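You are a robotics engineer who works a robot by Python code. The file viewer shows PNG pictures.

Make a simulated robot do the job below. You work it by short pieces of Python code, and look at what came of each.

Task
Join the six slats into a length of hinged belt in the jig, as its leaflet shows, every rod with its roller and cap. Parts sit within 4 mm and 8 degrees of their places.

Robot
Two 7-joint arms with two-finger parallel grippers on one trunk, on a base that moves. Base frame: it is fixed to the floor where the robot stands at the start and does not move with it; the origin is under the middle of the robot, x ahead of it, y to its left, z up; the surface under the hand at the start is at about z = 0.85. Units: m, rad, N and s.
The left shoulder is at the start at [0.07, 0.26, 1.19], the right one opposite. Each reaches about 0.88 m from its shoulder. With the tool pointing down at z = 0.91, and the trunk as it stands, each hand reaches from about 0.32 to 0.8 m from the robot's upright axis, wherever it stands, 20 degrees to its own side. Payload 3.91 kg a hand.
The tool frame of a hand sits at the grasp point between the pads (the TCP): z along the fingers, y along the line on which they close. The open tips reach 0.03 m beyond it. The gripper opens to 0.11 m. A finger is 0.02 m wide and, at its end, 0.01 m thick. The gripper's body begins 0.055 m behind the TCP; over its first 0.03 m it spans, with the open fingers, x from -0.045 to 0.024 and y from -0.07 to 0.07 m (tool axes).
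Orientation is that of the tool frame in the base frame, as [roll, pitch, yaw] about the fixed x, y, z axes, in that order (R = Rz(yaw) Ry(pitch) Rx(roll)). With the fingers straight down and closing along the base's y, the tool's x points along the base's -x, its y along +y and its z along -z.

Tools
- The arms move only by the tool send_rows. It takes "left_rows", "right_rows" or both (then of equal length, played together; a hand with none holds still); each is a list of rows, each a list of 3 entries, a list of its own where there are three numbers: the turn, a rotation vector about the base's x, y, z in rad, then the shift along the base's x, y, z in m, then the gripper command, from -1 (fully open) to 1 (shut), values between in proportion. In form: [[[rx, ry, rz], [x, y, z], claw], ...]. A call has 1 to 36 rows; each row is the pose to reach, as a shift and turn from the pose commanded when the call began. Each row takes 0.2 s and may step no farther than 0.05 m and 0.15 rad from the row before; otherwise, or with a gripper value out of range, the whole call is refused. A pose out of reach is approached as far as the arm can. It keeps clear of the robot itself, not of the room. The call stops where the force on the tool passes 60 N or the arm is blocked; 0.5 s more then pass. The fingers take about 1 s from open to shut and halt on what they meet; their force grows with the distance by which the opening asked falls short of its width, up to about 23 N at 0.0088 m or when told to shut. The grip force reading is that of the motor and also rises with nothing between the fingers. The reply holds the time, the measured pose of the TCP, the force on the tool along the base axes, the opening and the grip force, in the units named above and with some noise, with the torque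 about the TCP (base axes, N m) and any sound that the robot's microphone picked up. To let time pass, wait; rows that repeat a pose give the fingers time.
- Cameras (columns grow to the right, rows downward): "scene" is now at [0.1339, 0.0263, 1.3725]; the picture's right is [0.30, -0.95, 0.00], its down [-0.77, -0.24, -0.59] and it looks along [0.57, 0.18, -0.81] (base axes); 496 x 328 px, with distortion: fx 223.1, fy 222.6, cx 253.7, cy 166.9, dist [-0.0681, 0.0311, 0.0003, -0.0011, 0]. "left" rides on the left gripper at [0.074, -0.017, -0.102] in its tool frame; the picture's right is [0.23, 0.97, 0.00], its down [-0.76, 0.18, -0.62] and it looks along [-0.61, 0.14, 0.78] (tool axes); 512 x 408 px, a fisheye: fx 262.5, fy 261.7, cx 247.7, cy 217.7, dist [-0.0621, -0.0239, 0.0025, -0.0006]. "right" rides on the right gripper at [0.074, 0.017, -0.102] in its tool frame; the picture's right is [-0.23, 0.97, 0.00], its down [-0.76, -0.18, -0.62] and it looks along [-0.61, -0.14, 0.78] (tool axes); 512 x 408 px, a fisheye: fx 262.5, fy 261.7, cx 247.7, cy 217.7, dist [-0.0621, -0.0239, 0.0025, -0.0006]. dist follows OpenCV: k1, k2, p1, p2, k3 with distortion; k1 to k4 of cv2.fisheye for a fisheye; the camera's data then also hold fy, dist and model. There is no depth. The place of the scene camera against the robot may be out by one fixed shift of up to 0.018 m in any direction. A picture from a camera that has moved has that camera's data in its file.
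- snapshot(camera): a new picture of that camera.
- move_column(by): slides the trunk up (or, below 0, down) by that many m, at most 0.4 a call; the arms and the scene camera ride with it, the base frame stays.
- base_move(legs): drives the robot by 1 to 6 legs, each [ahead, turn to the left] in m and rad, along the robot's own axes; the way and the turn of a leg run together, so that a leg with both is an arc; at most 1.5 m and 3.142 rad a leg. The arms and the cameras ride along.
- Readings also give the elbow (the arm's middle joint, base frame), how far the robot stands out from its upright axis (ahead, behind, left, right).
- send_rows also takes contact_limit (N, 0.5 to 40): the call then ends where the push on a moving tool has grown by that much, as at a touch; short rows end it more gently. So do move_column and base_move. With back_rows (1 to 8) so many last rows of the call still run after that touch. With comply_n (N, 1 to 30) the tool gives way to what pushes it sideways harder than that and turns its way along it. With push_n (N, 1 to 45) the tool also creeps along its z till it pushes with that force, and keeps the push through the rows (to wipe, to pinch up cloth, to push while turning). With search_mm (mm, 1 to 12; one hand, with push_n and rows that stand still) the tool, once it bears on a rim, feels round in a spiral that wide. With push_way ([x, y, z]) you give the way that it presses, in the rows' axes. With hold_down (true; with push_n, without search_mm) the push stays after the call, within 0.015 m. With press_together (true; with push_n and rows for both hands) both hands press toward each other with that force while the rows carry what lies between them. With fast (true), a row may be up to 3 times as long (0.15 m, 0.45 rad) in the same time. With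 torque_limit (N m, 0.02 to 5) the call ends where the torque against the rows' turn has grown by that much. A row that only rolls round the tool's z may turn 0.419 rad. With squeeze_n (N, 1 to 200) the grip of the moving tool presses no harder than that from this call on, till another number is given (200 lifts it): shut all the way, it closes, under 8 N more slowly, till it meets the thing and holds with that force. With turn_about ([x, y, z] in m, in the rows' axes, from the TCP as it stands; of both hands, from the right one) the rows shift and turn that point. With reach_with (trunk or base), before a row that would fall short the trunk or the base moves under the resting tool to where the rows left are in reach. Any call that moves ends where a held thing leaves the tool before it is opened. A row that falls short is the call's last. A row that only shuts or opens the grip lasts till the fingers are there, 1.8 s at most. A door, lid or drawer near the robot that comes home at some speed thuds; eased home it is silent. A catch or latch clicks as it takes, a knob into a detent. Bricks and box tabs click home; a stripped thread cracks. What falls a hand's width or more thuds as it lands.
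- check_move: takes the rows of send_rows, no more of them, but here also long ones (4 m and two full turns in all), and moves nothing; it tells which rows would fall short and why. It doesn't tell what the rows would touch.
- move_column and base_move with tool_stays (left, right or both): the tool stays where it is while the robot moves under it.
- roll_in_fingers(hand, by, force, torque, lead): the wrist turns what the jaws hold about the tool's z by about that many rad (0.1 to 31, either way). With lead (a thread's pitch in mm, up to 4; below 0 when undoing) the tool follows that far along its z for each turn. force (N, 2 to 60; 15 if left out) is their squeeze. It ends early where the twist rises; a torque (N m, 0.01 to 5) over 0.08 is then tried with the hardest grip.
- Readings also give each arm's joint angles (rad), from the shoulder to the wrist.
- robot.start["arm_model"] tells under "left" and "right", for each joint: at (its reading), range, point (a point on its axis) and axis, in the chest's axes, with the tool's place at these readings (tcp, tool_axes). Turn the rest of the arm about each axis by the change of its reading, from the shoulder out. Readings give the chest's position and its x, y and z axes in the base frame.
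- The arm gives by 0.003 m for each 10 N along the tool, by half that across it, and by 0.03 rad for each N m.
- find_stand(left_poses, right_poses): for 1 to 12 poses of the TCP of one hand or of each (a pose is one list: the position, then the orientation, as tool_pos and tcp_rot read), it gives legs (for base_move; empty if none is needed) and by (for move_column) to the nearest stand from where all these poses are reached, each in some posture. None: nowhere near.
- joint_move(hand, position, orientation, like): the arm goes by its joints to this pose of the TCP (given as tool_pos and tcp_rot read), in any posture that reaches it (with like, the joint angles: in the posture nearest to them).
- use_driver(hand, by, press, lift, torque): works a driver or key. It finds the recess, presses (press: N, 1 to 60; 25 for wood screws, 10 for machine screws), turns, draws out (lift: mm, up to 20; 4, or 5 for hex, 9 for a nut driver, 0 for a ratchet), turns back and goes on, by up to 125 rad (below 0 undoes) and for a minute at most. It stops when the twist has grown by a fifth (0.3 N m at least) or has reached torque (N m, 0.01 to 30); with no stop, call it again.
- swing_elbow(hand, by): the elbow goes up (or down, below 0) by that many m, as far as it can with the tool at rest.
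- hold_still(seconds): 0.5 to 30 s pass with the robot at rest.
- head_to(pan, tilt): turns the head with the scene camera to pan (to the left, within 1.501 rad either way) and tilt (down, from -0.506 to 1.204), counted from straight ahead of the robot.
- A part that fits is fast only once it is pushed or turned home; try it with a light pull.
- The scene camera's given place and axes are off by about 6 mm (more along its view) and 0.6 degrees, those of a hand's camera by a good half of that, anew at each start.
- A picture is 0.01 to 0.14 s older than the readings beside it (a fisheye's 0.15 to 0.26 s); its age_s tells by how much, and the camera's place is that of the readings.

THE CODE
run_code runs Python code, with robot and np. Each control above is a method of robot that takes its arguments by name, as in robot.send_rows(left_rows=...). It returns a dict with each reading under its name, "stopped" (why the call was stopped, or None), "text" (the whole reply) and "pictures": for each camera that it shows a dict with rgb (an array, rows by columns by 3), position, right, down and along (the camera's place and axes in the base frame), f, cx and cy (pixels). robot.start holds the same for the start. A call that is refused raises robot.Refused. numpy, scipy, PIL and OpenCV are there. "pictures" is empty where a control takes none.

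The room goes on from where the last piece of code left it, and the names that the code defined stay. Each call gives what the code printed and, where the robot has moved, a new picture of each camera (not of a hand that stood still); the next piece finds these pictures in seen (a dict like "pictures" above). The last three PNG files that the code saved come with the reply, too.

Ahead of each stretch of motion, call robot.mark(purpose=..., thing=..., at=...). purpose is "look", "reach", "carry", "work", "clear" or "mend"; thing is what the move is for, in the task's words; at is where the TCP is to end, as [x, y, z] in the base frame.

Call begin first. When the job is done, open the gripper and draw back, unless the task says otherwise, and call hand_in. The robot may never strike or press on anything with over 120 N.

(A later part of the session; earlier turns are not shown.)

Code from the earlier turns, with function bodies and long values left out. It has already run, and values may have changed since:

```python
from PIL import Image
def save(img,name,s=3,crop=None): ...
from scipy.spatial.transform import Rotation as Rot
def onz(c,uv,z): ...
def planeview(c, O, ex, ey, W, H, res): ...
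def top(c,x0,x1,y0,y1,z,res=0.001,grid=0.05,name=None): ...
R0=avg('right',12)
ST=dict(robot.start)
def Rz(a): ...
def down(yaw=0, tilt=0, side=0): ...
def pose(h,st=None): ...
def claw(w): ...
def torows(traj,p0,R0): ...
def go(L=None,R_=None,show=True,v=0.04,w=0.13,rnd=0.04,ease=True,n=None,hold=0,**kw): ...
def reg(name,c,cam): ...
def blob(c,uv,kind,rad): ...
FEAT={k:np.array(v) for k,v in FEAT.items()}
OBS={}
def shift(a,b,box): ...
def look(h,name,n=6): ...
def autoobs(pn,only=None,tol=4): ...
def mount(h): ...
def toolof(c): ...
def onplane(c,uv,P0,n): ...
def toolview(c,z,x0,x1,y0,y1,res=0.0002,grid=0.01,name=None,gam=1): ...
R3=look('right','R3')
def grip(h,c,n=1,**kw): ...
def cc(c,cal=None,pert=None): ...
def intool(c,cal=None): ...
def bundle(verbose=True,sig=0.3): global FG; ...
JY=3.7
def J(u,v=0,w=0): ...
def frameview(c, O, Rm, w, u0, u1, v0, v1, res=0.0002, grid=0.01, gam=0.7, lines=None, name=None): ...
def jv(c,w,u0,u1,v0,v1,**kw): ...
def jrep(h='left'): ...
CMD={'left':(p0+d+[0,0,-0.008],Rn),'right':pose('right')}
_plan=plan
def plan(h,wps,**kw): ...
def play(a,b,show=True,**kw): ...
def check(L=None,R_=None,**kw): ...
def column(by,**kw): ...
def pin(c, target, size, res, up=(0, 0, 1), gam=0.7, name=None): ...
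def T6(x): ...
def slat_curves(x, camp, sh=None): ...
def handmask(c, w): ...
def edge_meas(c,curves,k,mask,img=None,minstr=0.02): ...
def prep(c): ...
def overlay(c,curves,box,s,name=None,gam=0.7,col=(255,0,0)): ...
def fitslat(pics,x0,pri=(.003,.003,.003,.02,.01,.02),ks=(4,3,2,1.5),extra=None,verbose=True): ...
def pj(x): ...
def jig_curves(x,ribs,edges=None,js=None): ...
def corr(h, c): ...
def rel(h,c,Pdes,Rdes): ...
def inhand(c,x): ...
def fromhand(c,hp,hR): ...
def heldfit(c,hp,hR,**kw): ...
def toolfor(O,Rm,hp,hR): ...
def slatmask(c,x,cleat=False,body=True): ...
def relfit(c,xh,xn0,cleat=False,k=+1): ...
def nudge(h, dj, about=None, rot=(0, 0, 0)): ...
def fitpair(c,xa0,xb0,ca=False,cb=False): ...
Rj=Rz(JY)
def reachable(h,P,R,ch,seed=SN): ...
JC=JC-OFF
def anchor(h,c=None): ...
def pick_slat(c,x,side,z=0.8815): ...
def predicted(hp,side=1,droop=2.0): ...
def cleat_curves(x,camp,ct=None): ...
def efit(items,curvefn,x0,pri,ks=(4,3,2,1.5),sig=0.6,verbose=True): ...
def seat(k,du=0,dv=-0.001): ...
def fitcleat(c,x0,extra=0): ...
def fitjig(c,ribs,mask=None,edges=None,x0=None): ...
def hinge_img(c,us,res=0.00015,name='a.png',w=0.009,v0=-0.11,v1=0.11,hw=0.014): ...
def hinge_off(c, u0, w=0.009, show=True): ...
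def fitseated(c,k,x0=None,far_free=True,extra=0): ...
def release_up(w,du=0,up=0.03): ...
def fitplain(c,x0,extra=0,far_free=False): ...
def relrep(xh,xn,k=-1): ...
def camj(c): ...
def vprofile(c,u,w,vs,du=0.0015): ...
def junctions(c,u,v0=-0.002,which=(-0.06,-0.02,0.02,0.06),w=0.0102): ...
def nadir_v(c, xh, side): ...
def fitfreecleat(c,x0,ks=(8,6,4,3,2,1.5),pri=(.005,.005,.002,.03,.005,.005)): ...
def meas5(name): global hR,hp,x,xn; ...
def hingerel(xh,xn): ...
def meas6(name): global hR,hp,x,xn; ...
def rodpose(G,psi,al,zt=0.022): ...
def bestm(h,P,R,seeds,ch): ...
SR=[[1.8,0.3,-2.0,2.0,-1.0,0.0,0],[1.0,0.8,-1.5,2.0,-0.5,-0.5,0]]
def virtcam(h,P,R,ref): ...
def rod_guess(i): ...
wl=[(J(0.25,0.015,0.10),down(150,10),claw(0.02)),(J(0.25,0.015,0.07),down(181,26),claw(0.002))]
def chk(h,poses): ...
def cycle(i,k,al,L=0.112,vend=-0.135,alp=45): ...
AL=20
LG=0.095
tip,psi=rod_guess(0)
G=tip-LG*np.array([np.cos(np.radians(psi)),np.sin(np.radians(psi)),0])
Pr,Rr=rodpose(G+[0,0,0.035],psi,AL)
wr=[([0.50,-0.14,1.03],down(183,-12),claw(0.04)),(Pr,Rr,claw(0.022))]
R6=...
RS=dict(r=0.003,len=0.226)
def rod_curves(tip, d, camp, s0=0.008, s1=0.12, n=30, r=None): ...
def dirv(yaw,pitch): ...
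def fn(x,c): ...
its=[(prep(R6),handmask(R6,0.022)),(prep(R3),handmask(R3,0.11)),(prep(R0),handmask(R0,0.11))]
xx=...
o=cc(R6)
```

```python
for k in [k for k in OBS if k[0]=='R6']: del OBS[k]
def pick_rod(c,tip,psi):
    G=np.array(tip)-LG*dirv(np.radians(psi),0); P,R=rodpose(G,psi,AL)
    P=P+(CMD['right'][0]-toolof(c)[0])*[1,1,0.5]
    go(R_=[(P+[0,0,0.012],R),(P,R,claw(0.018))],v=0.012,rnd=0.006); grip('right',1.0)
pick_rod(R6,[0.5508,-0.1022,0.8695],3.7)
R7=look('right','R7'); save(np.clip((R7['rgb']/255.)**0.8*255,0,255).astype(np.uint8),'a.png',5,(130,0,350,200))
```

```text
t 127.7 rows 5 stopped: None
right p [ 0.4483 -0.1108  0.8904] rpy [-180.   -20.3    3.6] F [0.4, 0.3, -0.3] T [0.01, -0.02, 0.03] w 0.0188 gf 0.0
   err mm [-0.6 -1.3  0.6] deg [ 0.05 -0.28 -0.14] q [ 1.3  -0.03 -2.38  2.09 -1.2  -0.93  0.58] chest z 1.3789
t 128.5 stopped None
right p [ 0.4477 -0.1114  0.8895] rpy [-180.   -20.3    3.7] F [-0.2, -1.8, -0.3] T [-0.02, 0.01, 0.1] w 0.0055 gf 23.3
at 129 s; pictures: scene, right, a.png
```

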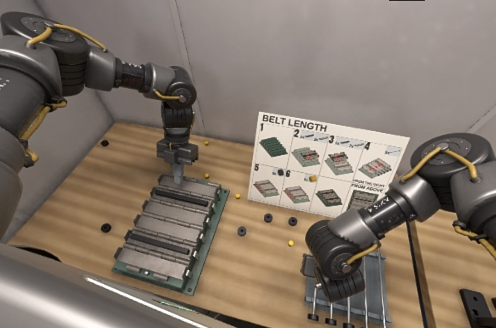

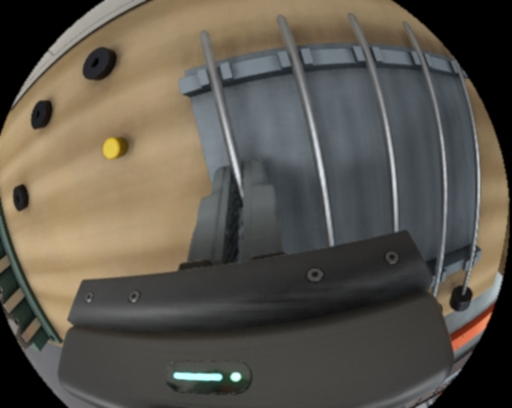

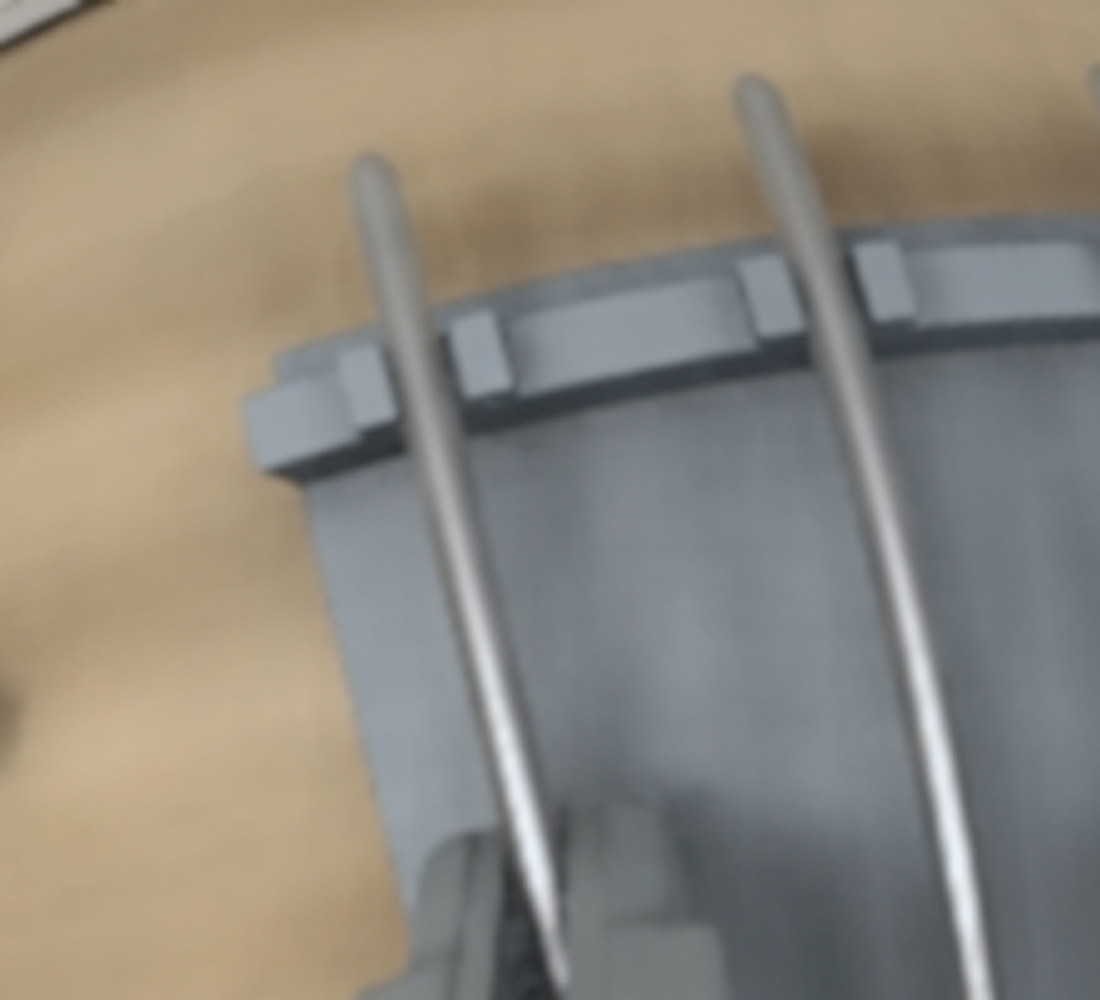

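```python
def tip_px(c,guess,d,P):
    # refine the rod tip's pixel: centre line from the colour contrast, then the end along it
    o=cc(c); side=np.cross(d,[0,0,1.]); side/=np.linalg.norm(side)
    im=planeview(o,P+d*0.008+side*-0.008,side,-d,0.016,0.03,0.0001).astype(float); return im
ptip=onz(cc(R7),np.array([203.5,30.1]),0.8695); pt,Rt=toolof(R7); print(ptip)
rt=Rt.T@(ptip-pt); rd=Rt.T@dirv(np.radians(3.7),0); print('tip in hand',rt*1000,rd, 'axis at x=0:',(rt-rd*rt[0]/rd[0])*1000)
def rodtool(tipP,psi=None,pitch=0):
    psi=JY+90 if psi is None else psi
    R=down(psi+180,-AL); d=R@rd; tgt=dirv(np.radians(psi),np.radians(pitch)); ax=np.cross(d,tgt); R=Rot.from_rotvec(ax).as_matrix()@R
    return np.array(tipP)-R@rt,R
def carry_rod(k,du=0.0,dv=0.0,dw=0.0,L=None):
    Pp,Rp=rodtool(J(0.025+0.05*k+du,-0.115+dv,0.004+dw)); p,R=CMD['right']
    mid=(p+Pp)/2; mid[2]=0.96
    wr=[(p+[0,0,0.05],R),(mid,down(228,-AL)),(Pp+[0,-0.02,0.012],Rp),(Pp,Rp)]
    if check(L=L,R_=wr): go(L=L,R_=wr,hold=3,rnd=0.02,w=0.14); return True
robot.mark(purpose='carry',thing='first rod to the farthest hinge',at=rodtool(J(0.225,-0.115,0.004))[0].tolist())
carry_rod(4)
R8=look('right','R8'); L49=look('left','L49')
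save(np.clip((R8['rgb']/255.)**0.8*255,0,255).astype(np.uint8),'a.png',5,(60,0,330,200))
save(np.clip((L49['rgb']/255.)**0.8*255,0,255).astype(np.uint8),'b.png',7,(330,120,512,260))
```

```text
[ 0.5516 -0.1032  0.8695]
tip in hand [90.626  -0.9235 55.6307] [ 0.9381 -0.0006  0.3465] axis at x=0: [ 0.     -0.8636 22.1586]
16 rows: every row is in reach
t 132.6 rows 18 stopped: None
right p [0.5436 0.1204 0.927 ] rpy [-179.9  -20.3   93.6] F [-0.3, 0.2, -1.1] T [0.04, 0.01, -0.01] w 0.0054 gf 23.0
   err mm [-3.1 -0.8  1.4] deg [ 0.06  0.14 -0.05] q [ 1.4  -0.17 -2.14  1.43 -0.66 -0.08 -1.61] chest z 1.3804
at 133 s; pictures: scene, right, a.png, b.png
```

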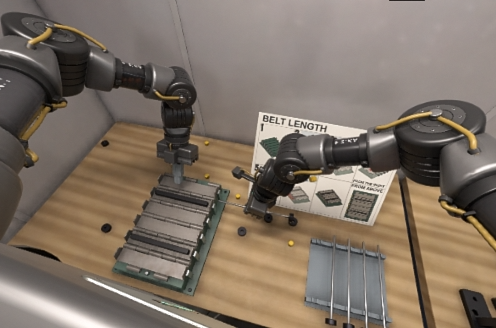

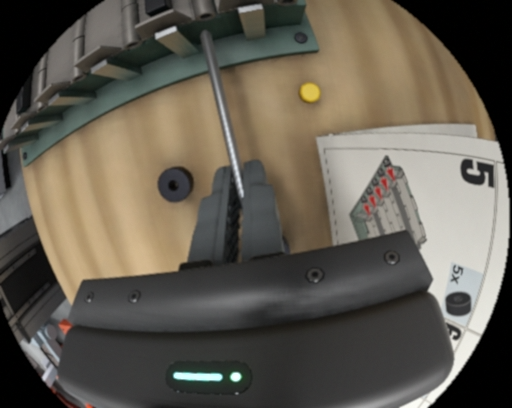

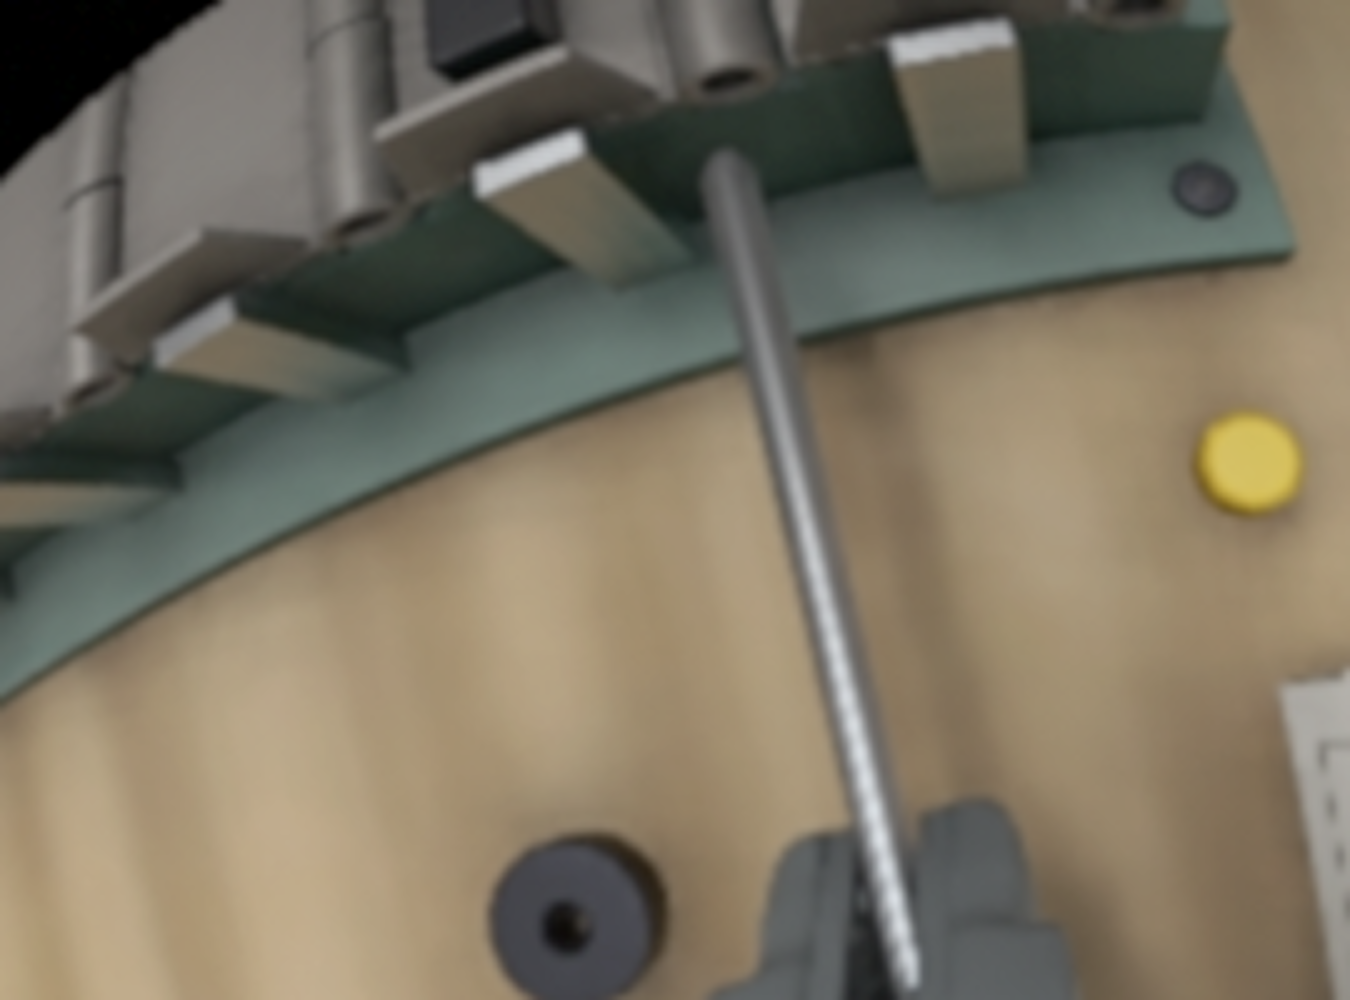

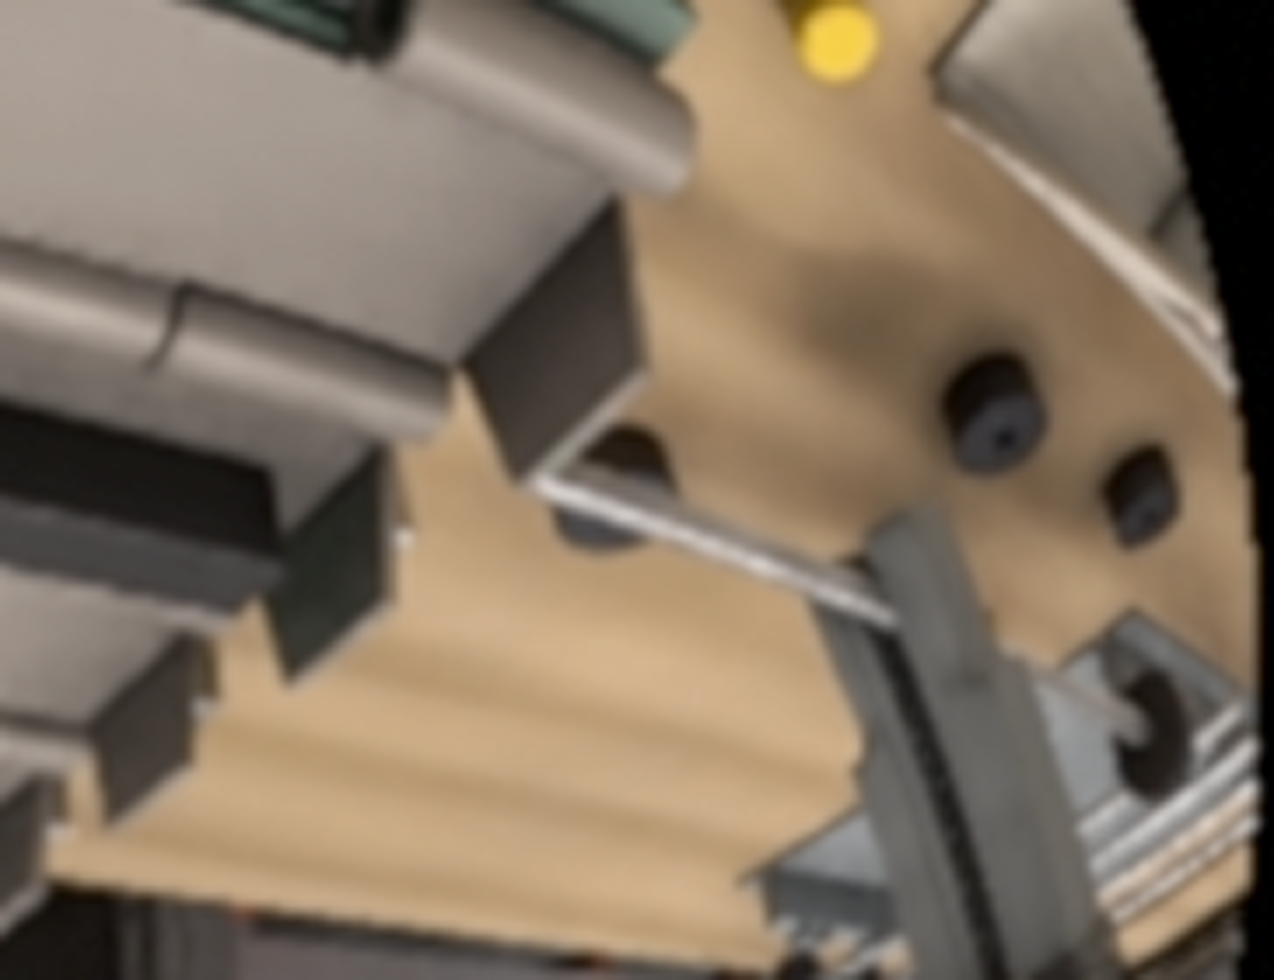

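```python
def sideview(c,u,v0=-0.19,v1=-0.05,w0=-0.014,w1=0.026,res=0.00011,lines=None):
    # vertical plane through the hinge; v grows to the left, w upward
    Rm=Rz(JY)@np.array([[0,0,-1],[0,1,0],[1,0,0.]])
    return frameview(cc(c),J(u),Rm,0,w0,w1,v0,v1,res=res,grid=0.005,gam=0.8,lines=lines)
def topv(c,u,w=0.004,v0=-0.19,v1=-0.05,res=0.00011,hw=0.016): return jv(c,w,u-hw,u+hw,v0,v1,res=res,grid=0.005,gam=0.8)
def rodviews(cr,cl,u,name='a.png',**kw):
    Image.fromarray(np.vstack([topv(cr,u,**kw),sideview(cl,u,**kw)])).save(name); print('cam R',camj(cr)*1000,'cam L',camj(cl)*1000)
rodviews(R8,L49,0.225)
pt,Rt=toolof(R8); print('tip by hand',Rj.T@(pt+Rt@rt-JC)*1000,'dir',Rj.T@Rt@rd)
```

```text
cam R [ 243.3369 -186.7408  146.3994] cam L [355.1421  24.3168 131.5964]
tip by hand [ 221.8967 -115.7122    5.6493] dir [-0.0003  1.      0.0005]
at 133 s; pictures: a.png
```

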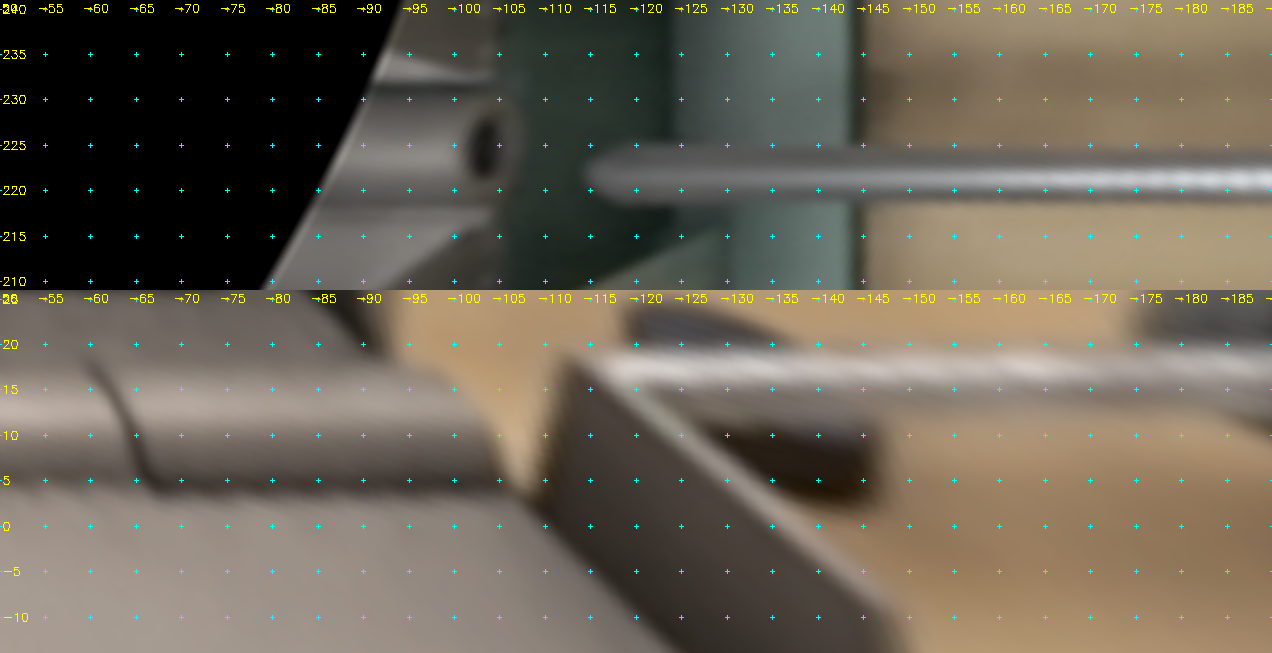

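```python
P,R=nudge('right',(2.4,6.5,-4.3))
go(R_=[(P,R)],v=0.004,hold=3)
R9=look('right','R9'); L50=look('left','L50'); rodviews(R9,L50,0.225)
```

```text
t 134.0 rows 7 stopped: None
right p [0.5474 0.1269 0.9227] rpy [-179.9  -20.3   93.6] F [0.1, 0.1, 0.3] T [0.1, -0.03, 0.01] w 0.0054 gf 22.8
   err mm [-1.2 -1.   1.4] deg [ 0.06  0.14 -0.05] q [ 1.36 -0.17 -2.08  1.38 -0.71 -0.09 -1.67] chest z 1.3802
cam R [ 246.1024 -181.113   140.9949] cam L [355.042   24.3239 131.5963]
at 134 s; pictures: scene, right, a.png
```

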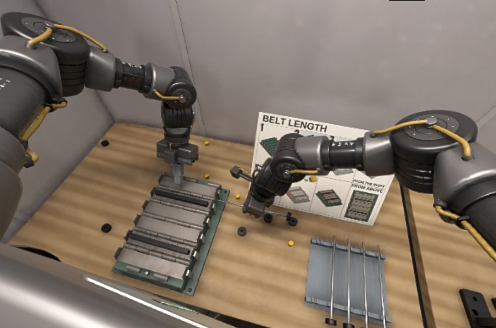

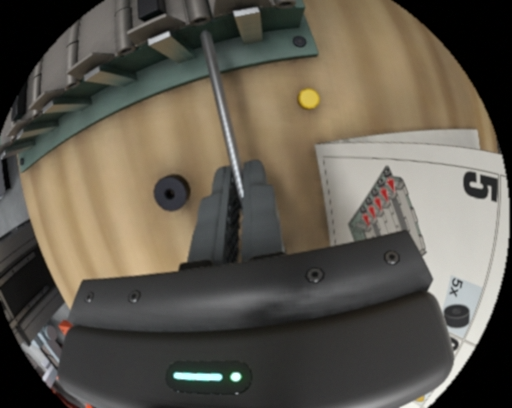

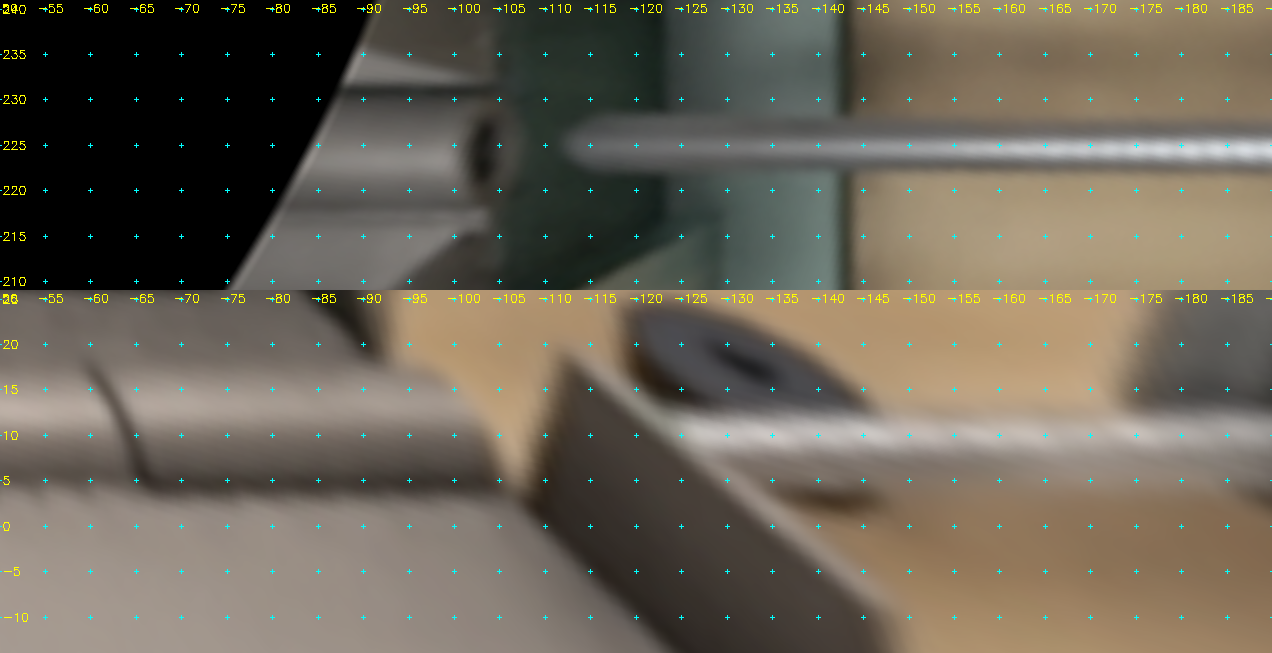

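```python
robot.mark(purpose='work',thing='first rod, into the farthest hinge',at=(CMD['right'][0]+Rj@[0,0.08,0]).tolist())
P1,R=nudge('right',(-0.6,4,-0.5)); P2,_=nudge('right',(-0.6,79,-0.5))
go(R_=[(P1,R),(P2,R)],v=0.005,rnd=0.002,contact_limit=9,hold=1)
R10=look('right','R10'); L51=look('left','L51'); rodviews(R10,L51,0.225,v0=-0.15,v1=-0.01)
```

```text
t 138.0 rows 19 stopped: None
right p [0.5418 0.2064 0.9214] rpy [-179.9  -20.6   93.6] F [0.4, -1.2, 2.8] T [0.21, 0.06, -0.02] w 0.0054 gf 23.2
   err mm [-1.1 -0.3  0.6] deg [ 0.29  0.16 -0.05] q [ 1.3  -0.38 -2.04  1.09 -0.78 -0.01 -1.7 ] chest z 1.3786
cam R [ 246.008  -102.0351  140.8967] cam L [353.8727  24.9077 132.0961]
at 138 s; pictures: scene, right, a.png
```

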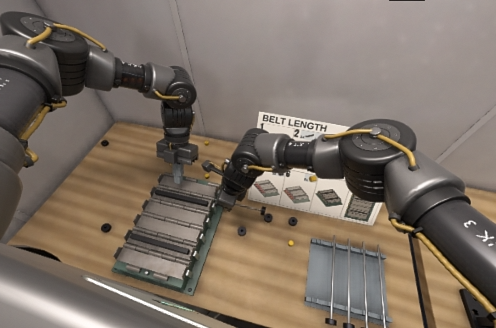

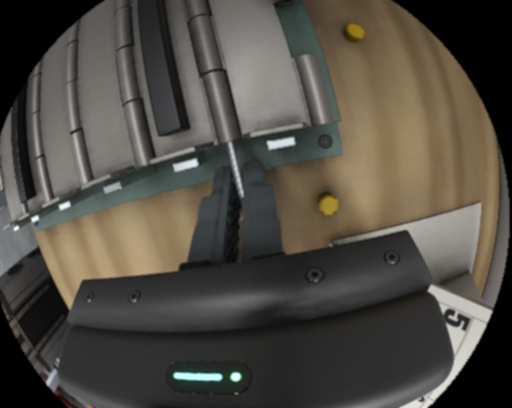

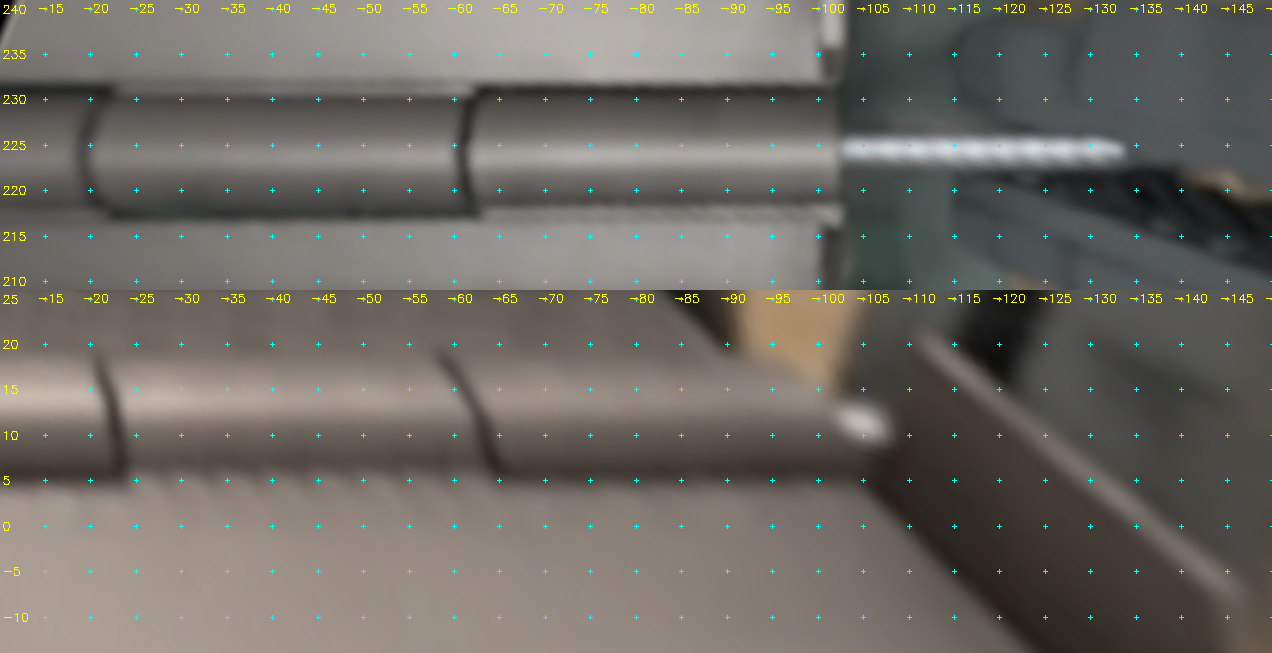

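```python
AP=45
def pushpose(Pc):
    R=down(JY+270,-AP); return np.array(Pc)-R@[0.0095,-0.0009,0.030],R
def jcmd(h,local): p,R=CMD[h]; return Rj.T@(p+R@np.array(local)-JC)
def behind_head(L=None):
    t=jcmd('right',rt); u,w=t[0],t[2]; vh=t[1]-0.226-0.012
    p,R=CMD['right']; c0=claw(0.016)
    tr=[(p+[0,0,0.0007],R,c0)]*2
    w1=pushpose(J(u,vh+0.04,w+0.04)); w2=pushpose(J(u,vh-0.012,w+0.032)); w3=pushpose(J(u,vh-0.012,w-0.001))
    tr+=_plan('right',[(p+Rj@[0,-0.01,0.022],R,c0),(*w1,claw(0.006)),(*w2,claw(0.002)),(*w3,claw(0.002))],p0=tr[-1][0],R0=R,c0=c0,v=0.03,w=0.12,rnd=0.008)
    print(robot.check_move(right_rows=torows(tr+[(*pushpose(J(u,-0.11,w)),0)],*CMD['right']))['text'][:200])
    play(None,tr+[tr[-1]]); return u,w,vh
robot.mark(purpose='reach',thing='head of the first rod',at=pushpose(J(0.225,-0.28,0.003))[0].tolist())
uh,wh,vh=behind_head(); print(uh,wh,vh)
R11=look('right','R11'); L52=look('left','L52'); rodviews(R11,L52,0.225,v0=-0.31,v1=-0.09,res=0.00017)
```

```text
every row is in reach
t 141.6 rows 12 stopped: None
right p [0.5517 0.0336 0.9133] rpy [179.7 -45.1  93.7] F [0.1, 0.4, -0.2] T [-0.01, 0.0, -0.02] w 0.0028 gf 0.0
   err mm [-2.5  0.2 -0.2] deg [ 0.1  -0.18 -0.15] q [ 1.16  0.32 -1.98  1.6  -0.31 -0.04 -2.12] chest z 1.3799
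0.22679999999999992 -0.000800000000000356 -0.2675
cam R [ 243.6279 -327.4066  136.4217] cam L [354.1789  24.9872 131.8979]
at 142 s; pictures: scene, right, a.png
```

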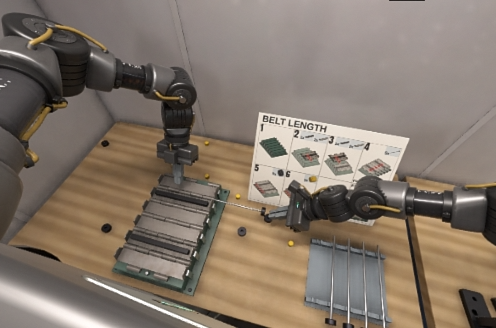

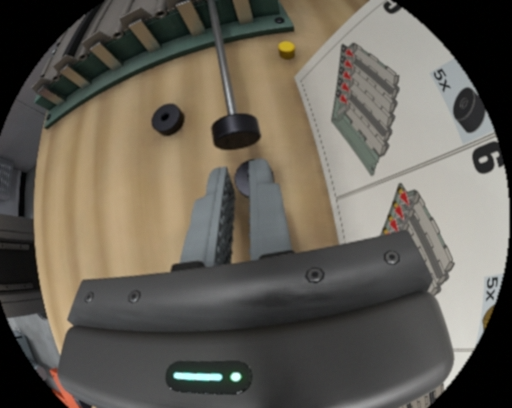

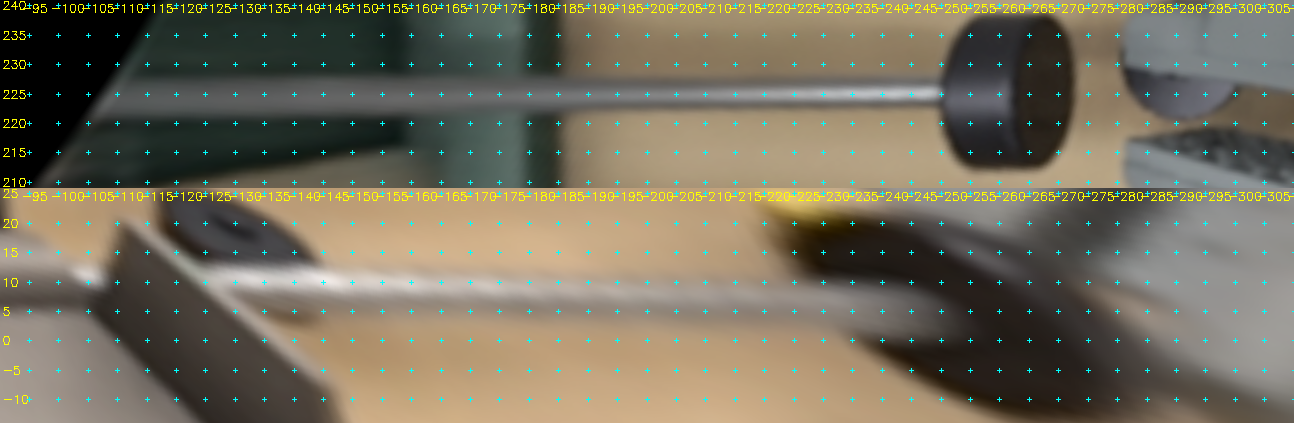

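```python
TC=[0.0095,-0.0009,0.030]
def push_rod(du0=0,du1=0,rise=0.0045,vend=-0.109,lim=10,L=None):
    t=jcmd('right',TC)
    w1=pushpose(J(t[0]+du0,t[1]+0.012,t[2])); w2=pushpose(J(t[0]+du1,vend,t[2]+rise))
    go(R_=[w1,w2],v=0.006,rnd=0.002,contact_limit=lim,ease=False); print('fingertip',(Rj.T@(pose('right')[0]+pose('right')[1]@TC-JC)*1000).round(1))
robot.mark(purpose='work',thing='first rod, pushed home',at=pushpose(J(0.225,-0.114,0.003))[0].tolist())
push_rod(0.0015,0.0005)
R12=look('right','R12'); L53=look('left','L53'); jv(R12,0.004,0.16,0.29,-0.135,0.03,res=0.00015,name='a.png')
save(np.clip((L53['rgb']/255.)**0.8*255,0,255).astype(np.uint8),'b.png',4,(90,40,460,240))
```

```text
t 149.5 rows 29 stopped: stopped in row 29 (right hand): the force on the tool changed by as much as was asked; the commanded pose now 
right p [0.5432 0.1985 0.9185] rpy [179.9 -44.8  93.6] F [0.6, -3.9, 1.3] T [-0.05, 0.03, 0.01] w 0.0028 gf 0.9
   err mm [-0.5 -5.1  0.5] deg [-0.19 -0.12 -0.18] q [ 1.13 -0.09 -1.94  1.27 -0.38 -0.06 -1.98] chest z 1.3813
fingertip [ 226.6 -114.1    3.1]
at 150 s; pictures: scene, right, a.png, b.png
```

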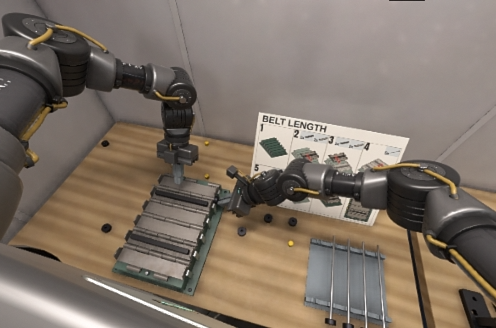

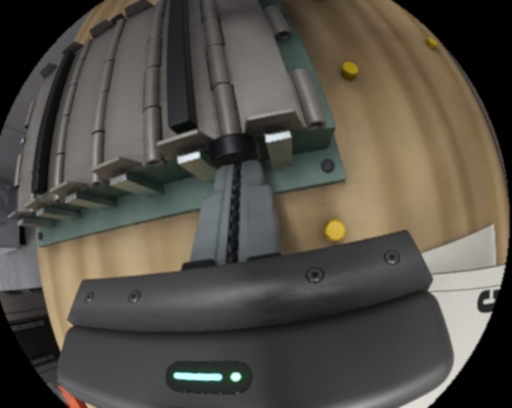

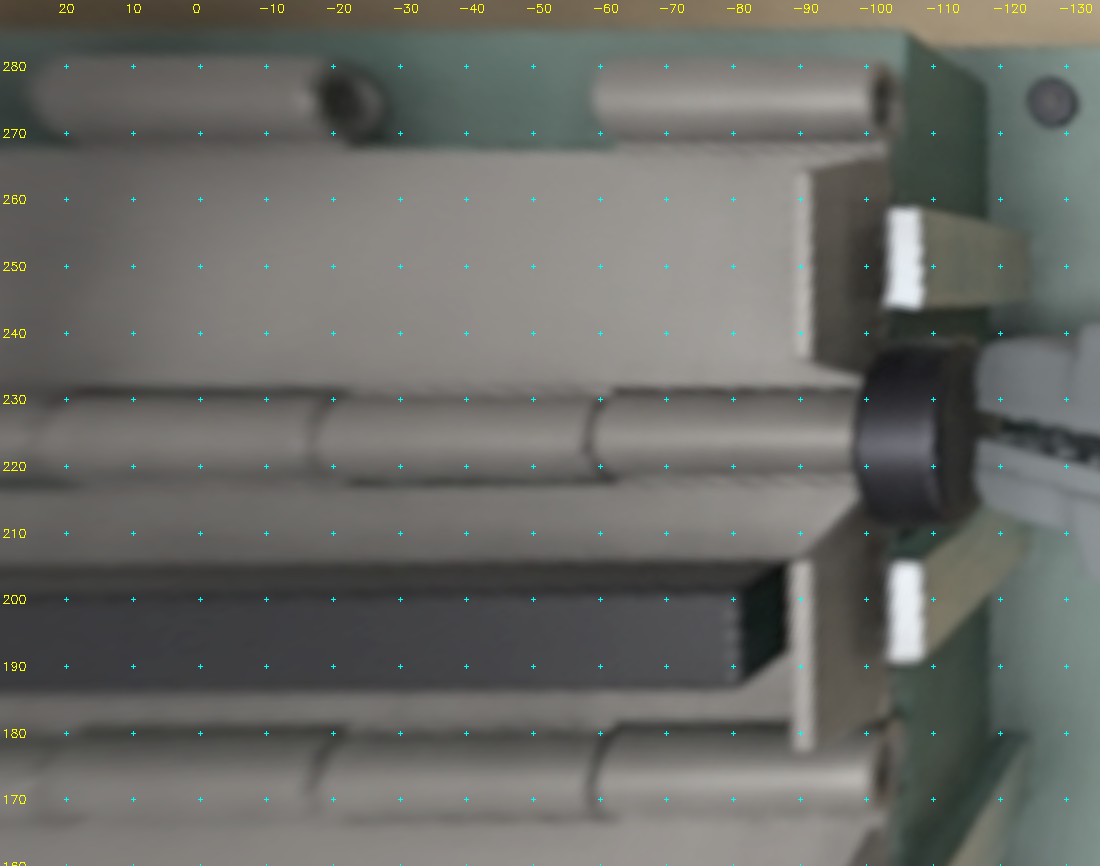

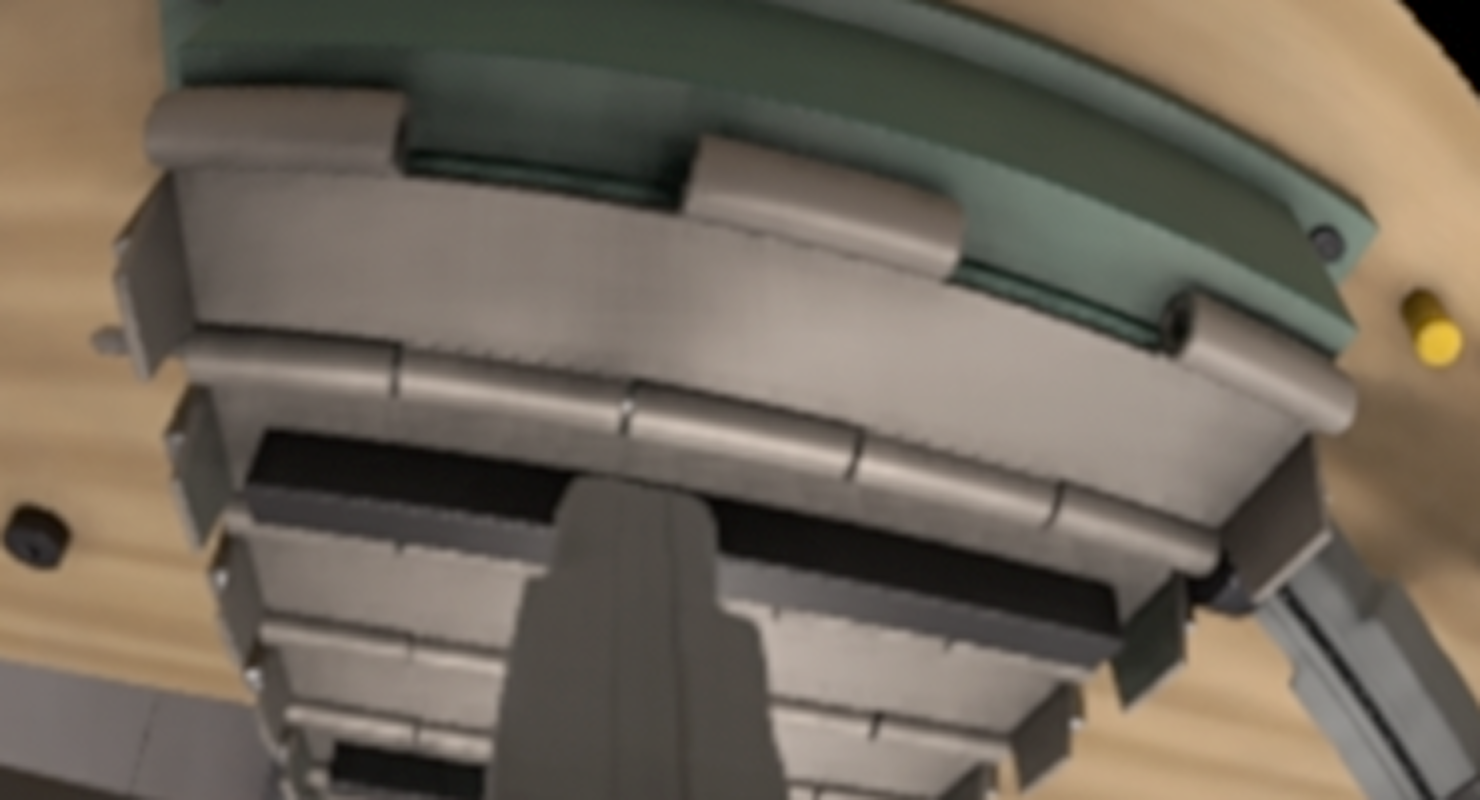

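```python
CMD['right']=pushpose(J(0.2273,-0.1141,0.0025))
_play=play
def play(a,b,show=True,**kw):
    st={h:CMD[h] for h in CMD}
    r=_play(a,b,show,**kw)
    if r['stopped'] and 'row' in r['stopped'] and 'push_n' not in kw:
        for h,t in (('left',a),('right',b)):
            if t:
                pts=[st[h][0]]+[q[0] for q in t]; pm=pose(h)[0]; bestp=None
                for i in range(len(t)):
                    d=pts[i+1]-pts[i]; L2=d@d
                    s=0 if L2<1e-12 else np.clip((pm-pts[i])@d/L2,0,1); q=pts[i]+s*d; e=np.linalg.norm(q-pm)
                    if bestp is None or e<bestp[0]: bestp=(e,q,t[i][1])
                CMD[h]=(bestp[1],bestp[2])
    return r
ZR=0.8715
def find_tip(c,guess,psi=3.7):
    o=cc(c); d=dirv(np.radians(psi),0); s=np.array([d[1],-d[0],0]); g=np.r_[guess[:2],ZR]; res=0.0001
    im=planeview(o,g+d*0.012-s*0.012,s,-d,0.024,0.024,res).astype(float)
    ch=(im[...,0]-im[...,2])/(im.sum(-1)+1); bg=np.percentile(ch[:150],70); lo=ch[:200].min(); m=np.clip((bg-ch)/(bg-lo),0,1)
    rowmax=m.max(1); i0=np.argmax(rowmax>0.5); band=m[i0+40:i0+90].mean(0); band=np.clip(band-0.3,0,None); j=(band*np.arange(len(band))).sum()/band.sum()
    return g+d*(0.012-(i0+.5)*res)+s*(-0.012+(j+.5)*res)
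print('check',find_tip(R6,[0.551,-0.102]),find_tip(R7,[0.551,-0.103]),find_tip(R7,[0.554,-0.148]))
def to_rod(i,L=None):
    tip=np.array([0.5508+0.0029*i,-0.1027-0.0443*i,ZR]); G=tip-LG*dirv(np.radians(3.7),0)
    Pr,Rr=rodpose(G+[0,0,0.03],3.7,AL); p,R=CMD['right']; mid=(p+Pr)/2; mid[2]=0.965
    wr=[(p+Rj@[0,-0.025,0.012],R),(mid,down(228,-28),claw(0.02)),(Pr+[0,0,0.02],Rr,claw(0.022)),(Pr,Rr,claw(0.022))]
    robot.mark(purpose='reach',thing='rod %d'%(i+1),at=rodpose(G,3.7,AL)[0].tolist())
    if not check(L=L,R_=wr,w=0.14): raise RuntimeError('reach')
    go(L=L,R_=wr,hold=2,rnd=0.02,w=0.14); c=look('right','Rh%d'%i); t=find_tip(c,tip); print('tip',t,((t-tip)*1000).round(1)); return c,t
def take_rod(i,c,t):
    global rt,rd
    pick_rod(c,t+[0,0.0007,0],3.7); c2=look('right','Rg%d'%i); t2=find_tip(c2,t); pt,Rt=toolof(c2)
    rt=Rt.T@(t2-pt); rd=Rt.T@dirv(np.radians(3.7),0); print('tip in hand',rt*1000)
c,t=to_rod(1)
```

```text
code93:22: RuntimeWarning: invalid value encountered in scalar divide
  rowmax=m.max(1); i0=np.argmax(rowmax>0.5); band=m[i0+40:i0+90].mean(0); band=np.clip(band-0.3,0,None); j=(band*np.arange(len(band))).sum()/band.sum()
check [ 0.551  -0.1022  0.8715] [ 0.5502 -0.103   0.8715] [nan nan nan]
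15 rows: every row is in reach
t 153.4 rows 17 stopped: None
right p [ 0.4494 -0.151   0.9257] rpy [-179.9  -20.2    3.7] F [-0.9, -0.4, -0.8] T [0.03, -0.02, -0.01] w 0.0214 gf 0.0
   err mm [-2.   2.6  3.5] deg [ 0.1  -0.16  0.06] q [ 1.37  0.07 -2.36  2.26 -1.29 -0.96  0.65] chest z 1.3769
tip [ 0.5535 -0.1465  0.8715] [-0.2  0.5  0. ]
at 153 s; pictures: scene, right
```

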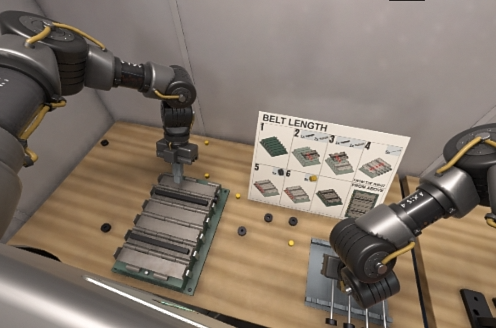

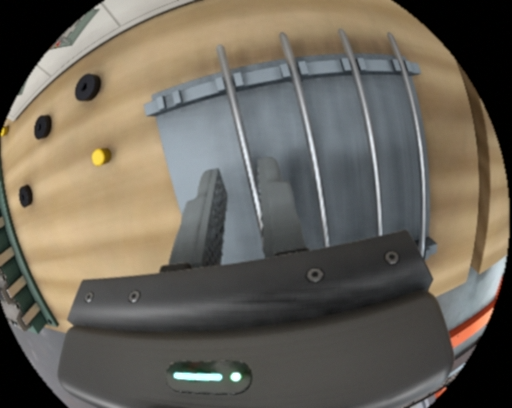

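```python
anchor('right',c)
take_rod(1,c,t)
robot.mark(purpose='carry',thing='second rod to the fourth hinge',at=rodtool(J(0.175,-0.115,0.004))[0].tolist())
carry_rod(3,du=0.0,dv=0.002,dw=0.0)
cr=look('right','Rp1'); cl=look('left','Lp1'); rodviews(cr,cl,0.175)
pt,Rt=toolof(cr); print('tip by hand',Rj.T@(pt+Rt@rt-JC)*1000,'cmd',jcmd('right',rt)*1000)
```

```text
t 155.1 rows 5 stopped: None
right p [ 0.4521 -0.1514  0.8895] rpy [179.9 -20.1   4. ] F [-0.1, -1.0, -0.4] T [0.0, 0.05, 0.02] w 0.0178 gf 0.0
   err mm [ 0.9  0.5 -2.7] deg [-0.14 -0.06  0.2 ] q [ 1.26  0.16 -2.32  2.14 -1.18 -1.    0.4 ] chest z 1.3792
t 156.0 stopped None
right p [ 0.4505 -0.1545  0.8888] rpy [179.5 -20.1   4. ] F [1.1, -7.4, 1.8] T [-0.11, 0.05, 0.01] w 0.0054 gf 22.7
tip in hand [89.2881 -1.4429 51.5724]
16 rows: every row is in reach
t 160.2 rows 18 stopped: None
right p [0.4974 0.1222 0.9191] rpy [179.9 -20.2  94.2] F [0.5, -0.7, -1.0] T [0.08, -0.01, -0.02] w 0.0053 gf 23.3
   err mm [ 0.2 -0.6 -3.5] deg [ 0.15 -0.13  0.33] q [ 1.36 -0.16 -2.1   1.56 -0.72 -0.22 -1.56] chest z 1.3758
cam R [ 196.0109 -182.6578  139.0072] cam L [355.5889  23.4875 131.1949]
tip by hand [ 174.2322 -114.5502    1.2917] cmd [ 175. -113.    4.]
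at 160 s; pictures: scene, right, a.png
```

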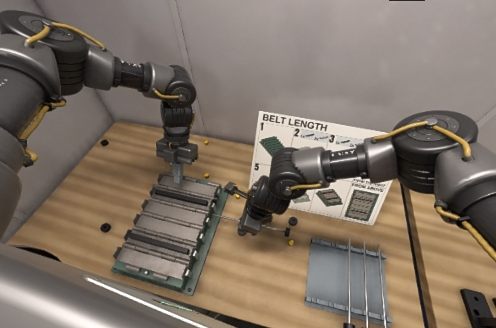

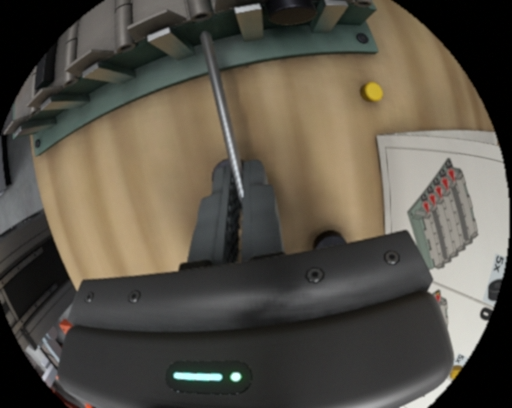

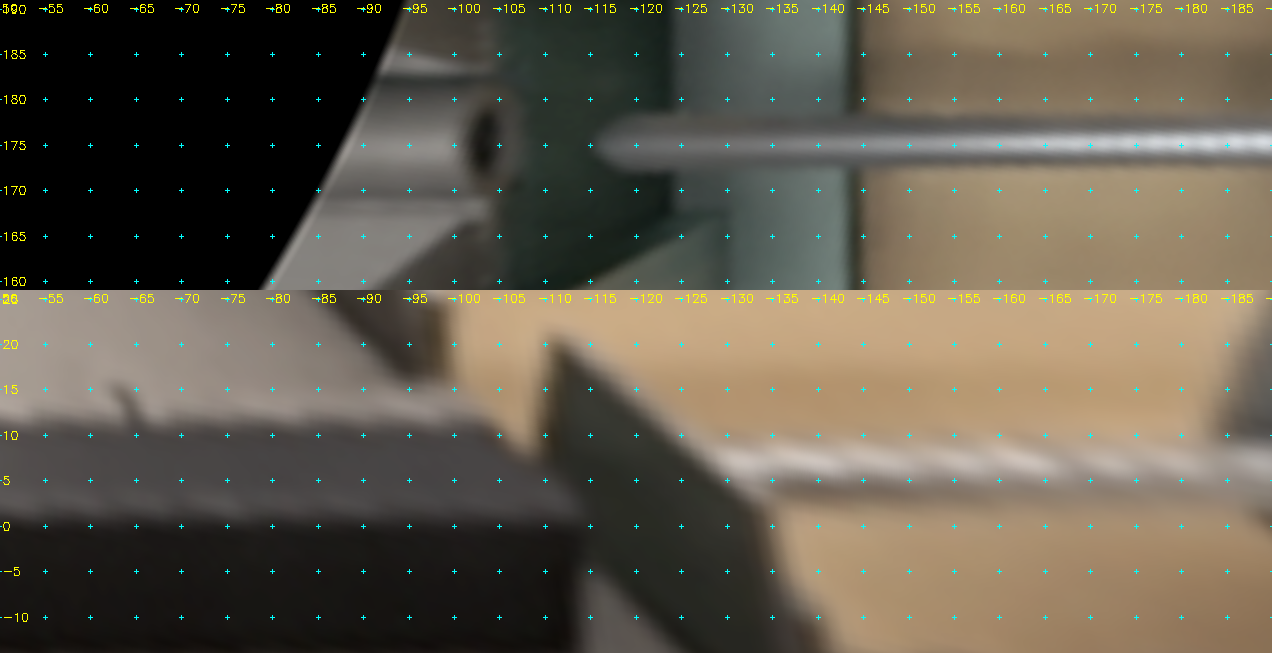

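```python
P,R=nudge('right',(0.5,6,2.3),J(0.175,-0.115,0.002),(0,0,-0.3))
go(R_=[(P,R)],v=0.004,hold=2)
cr=look('right','Rq1'); cl=look('left','Lq1'); rodviews(cr,cl,0.175,v0=-0.17,v1=-0.055,res=0.00012)
```

```text
t 161.4 rows 6 stopped: None
right p [0.4964 0.1281 0.9215] rpy [179.9 -20.3  93.6] F [0.3, -0.8, -0.9] T [0.08, 0.0, 0.0] w 0.0053 gf 22.7
   err mm [-0.4 -0.7 -3.4] deg [ 0.26 -0.07  0.07] q [ 1.36 -0.18 -2.09  1.55 -0.72 -0.22 -1.55] chest z 1.3758
cam R [ 195.0838 -176.708   141.9007] cam L [355.6022  23.6864 131.1952]
at 161 s; pictures: scene, right, a.png
```

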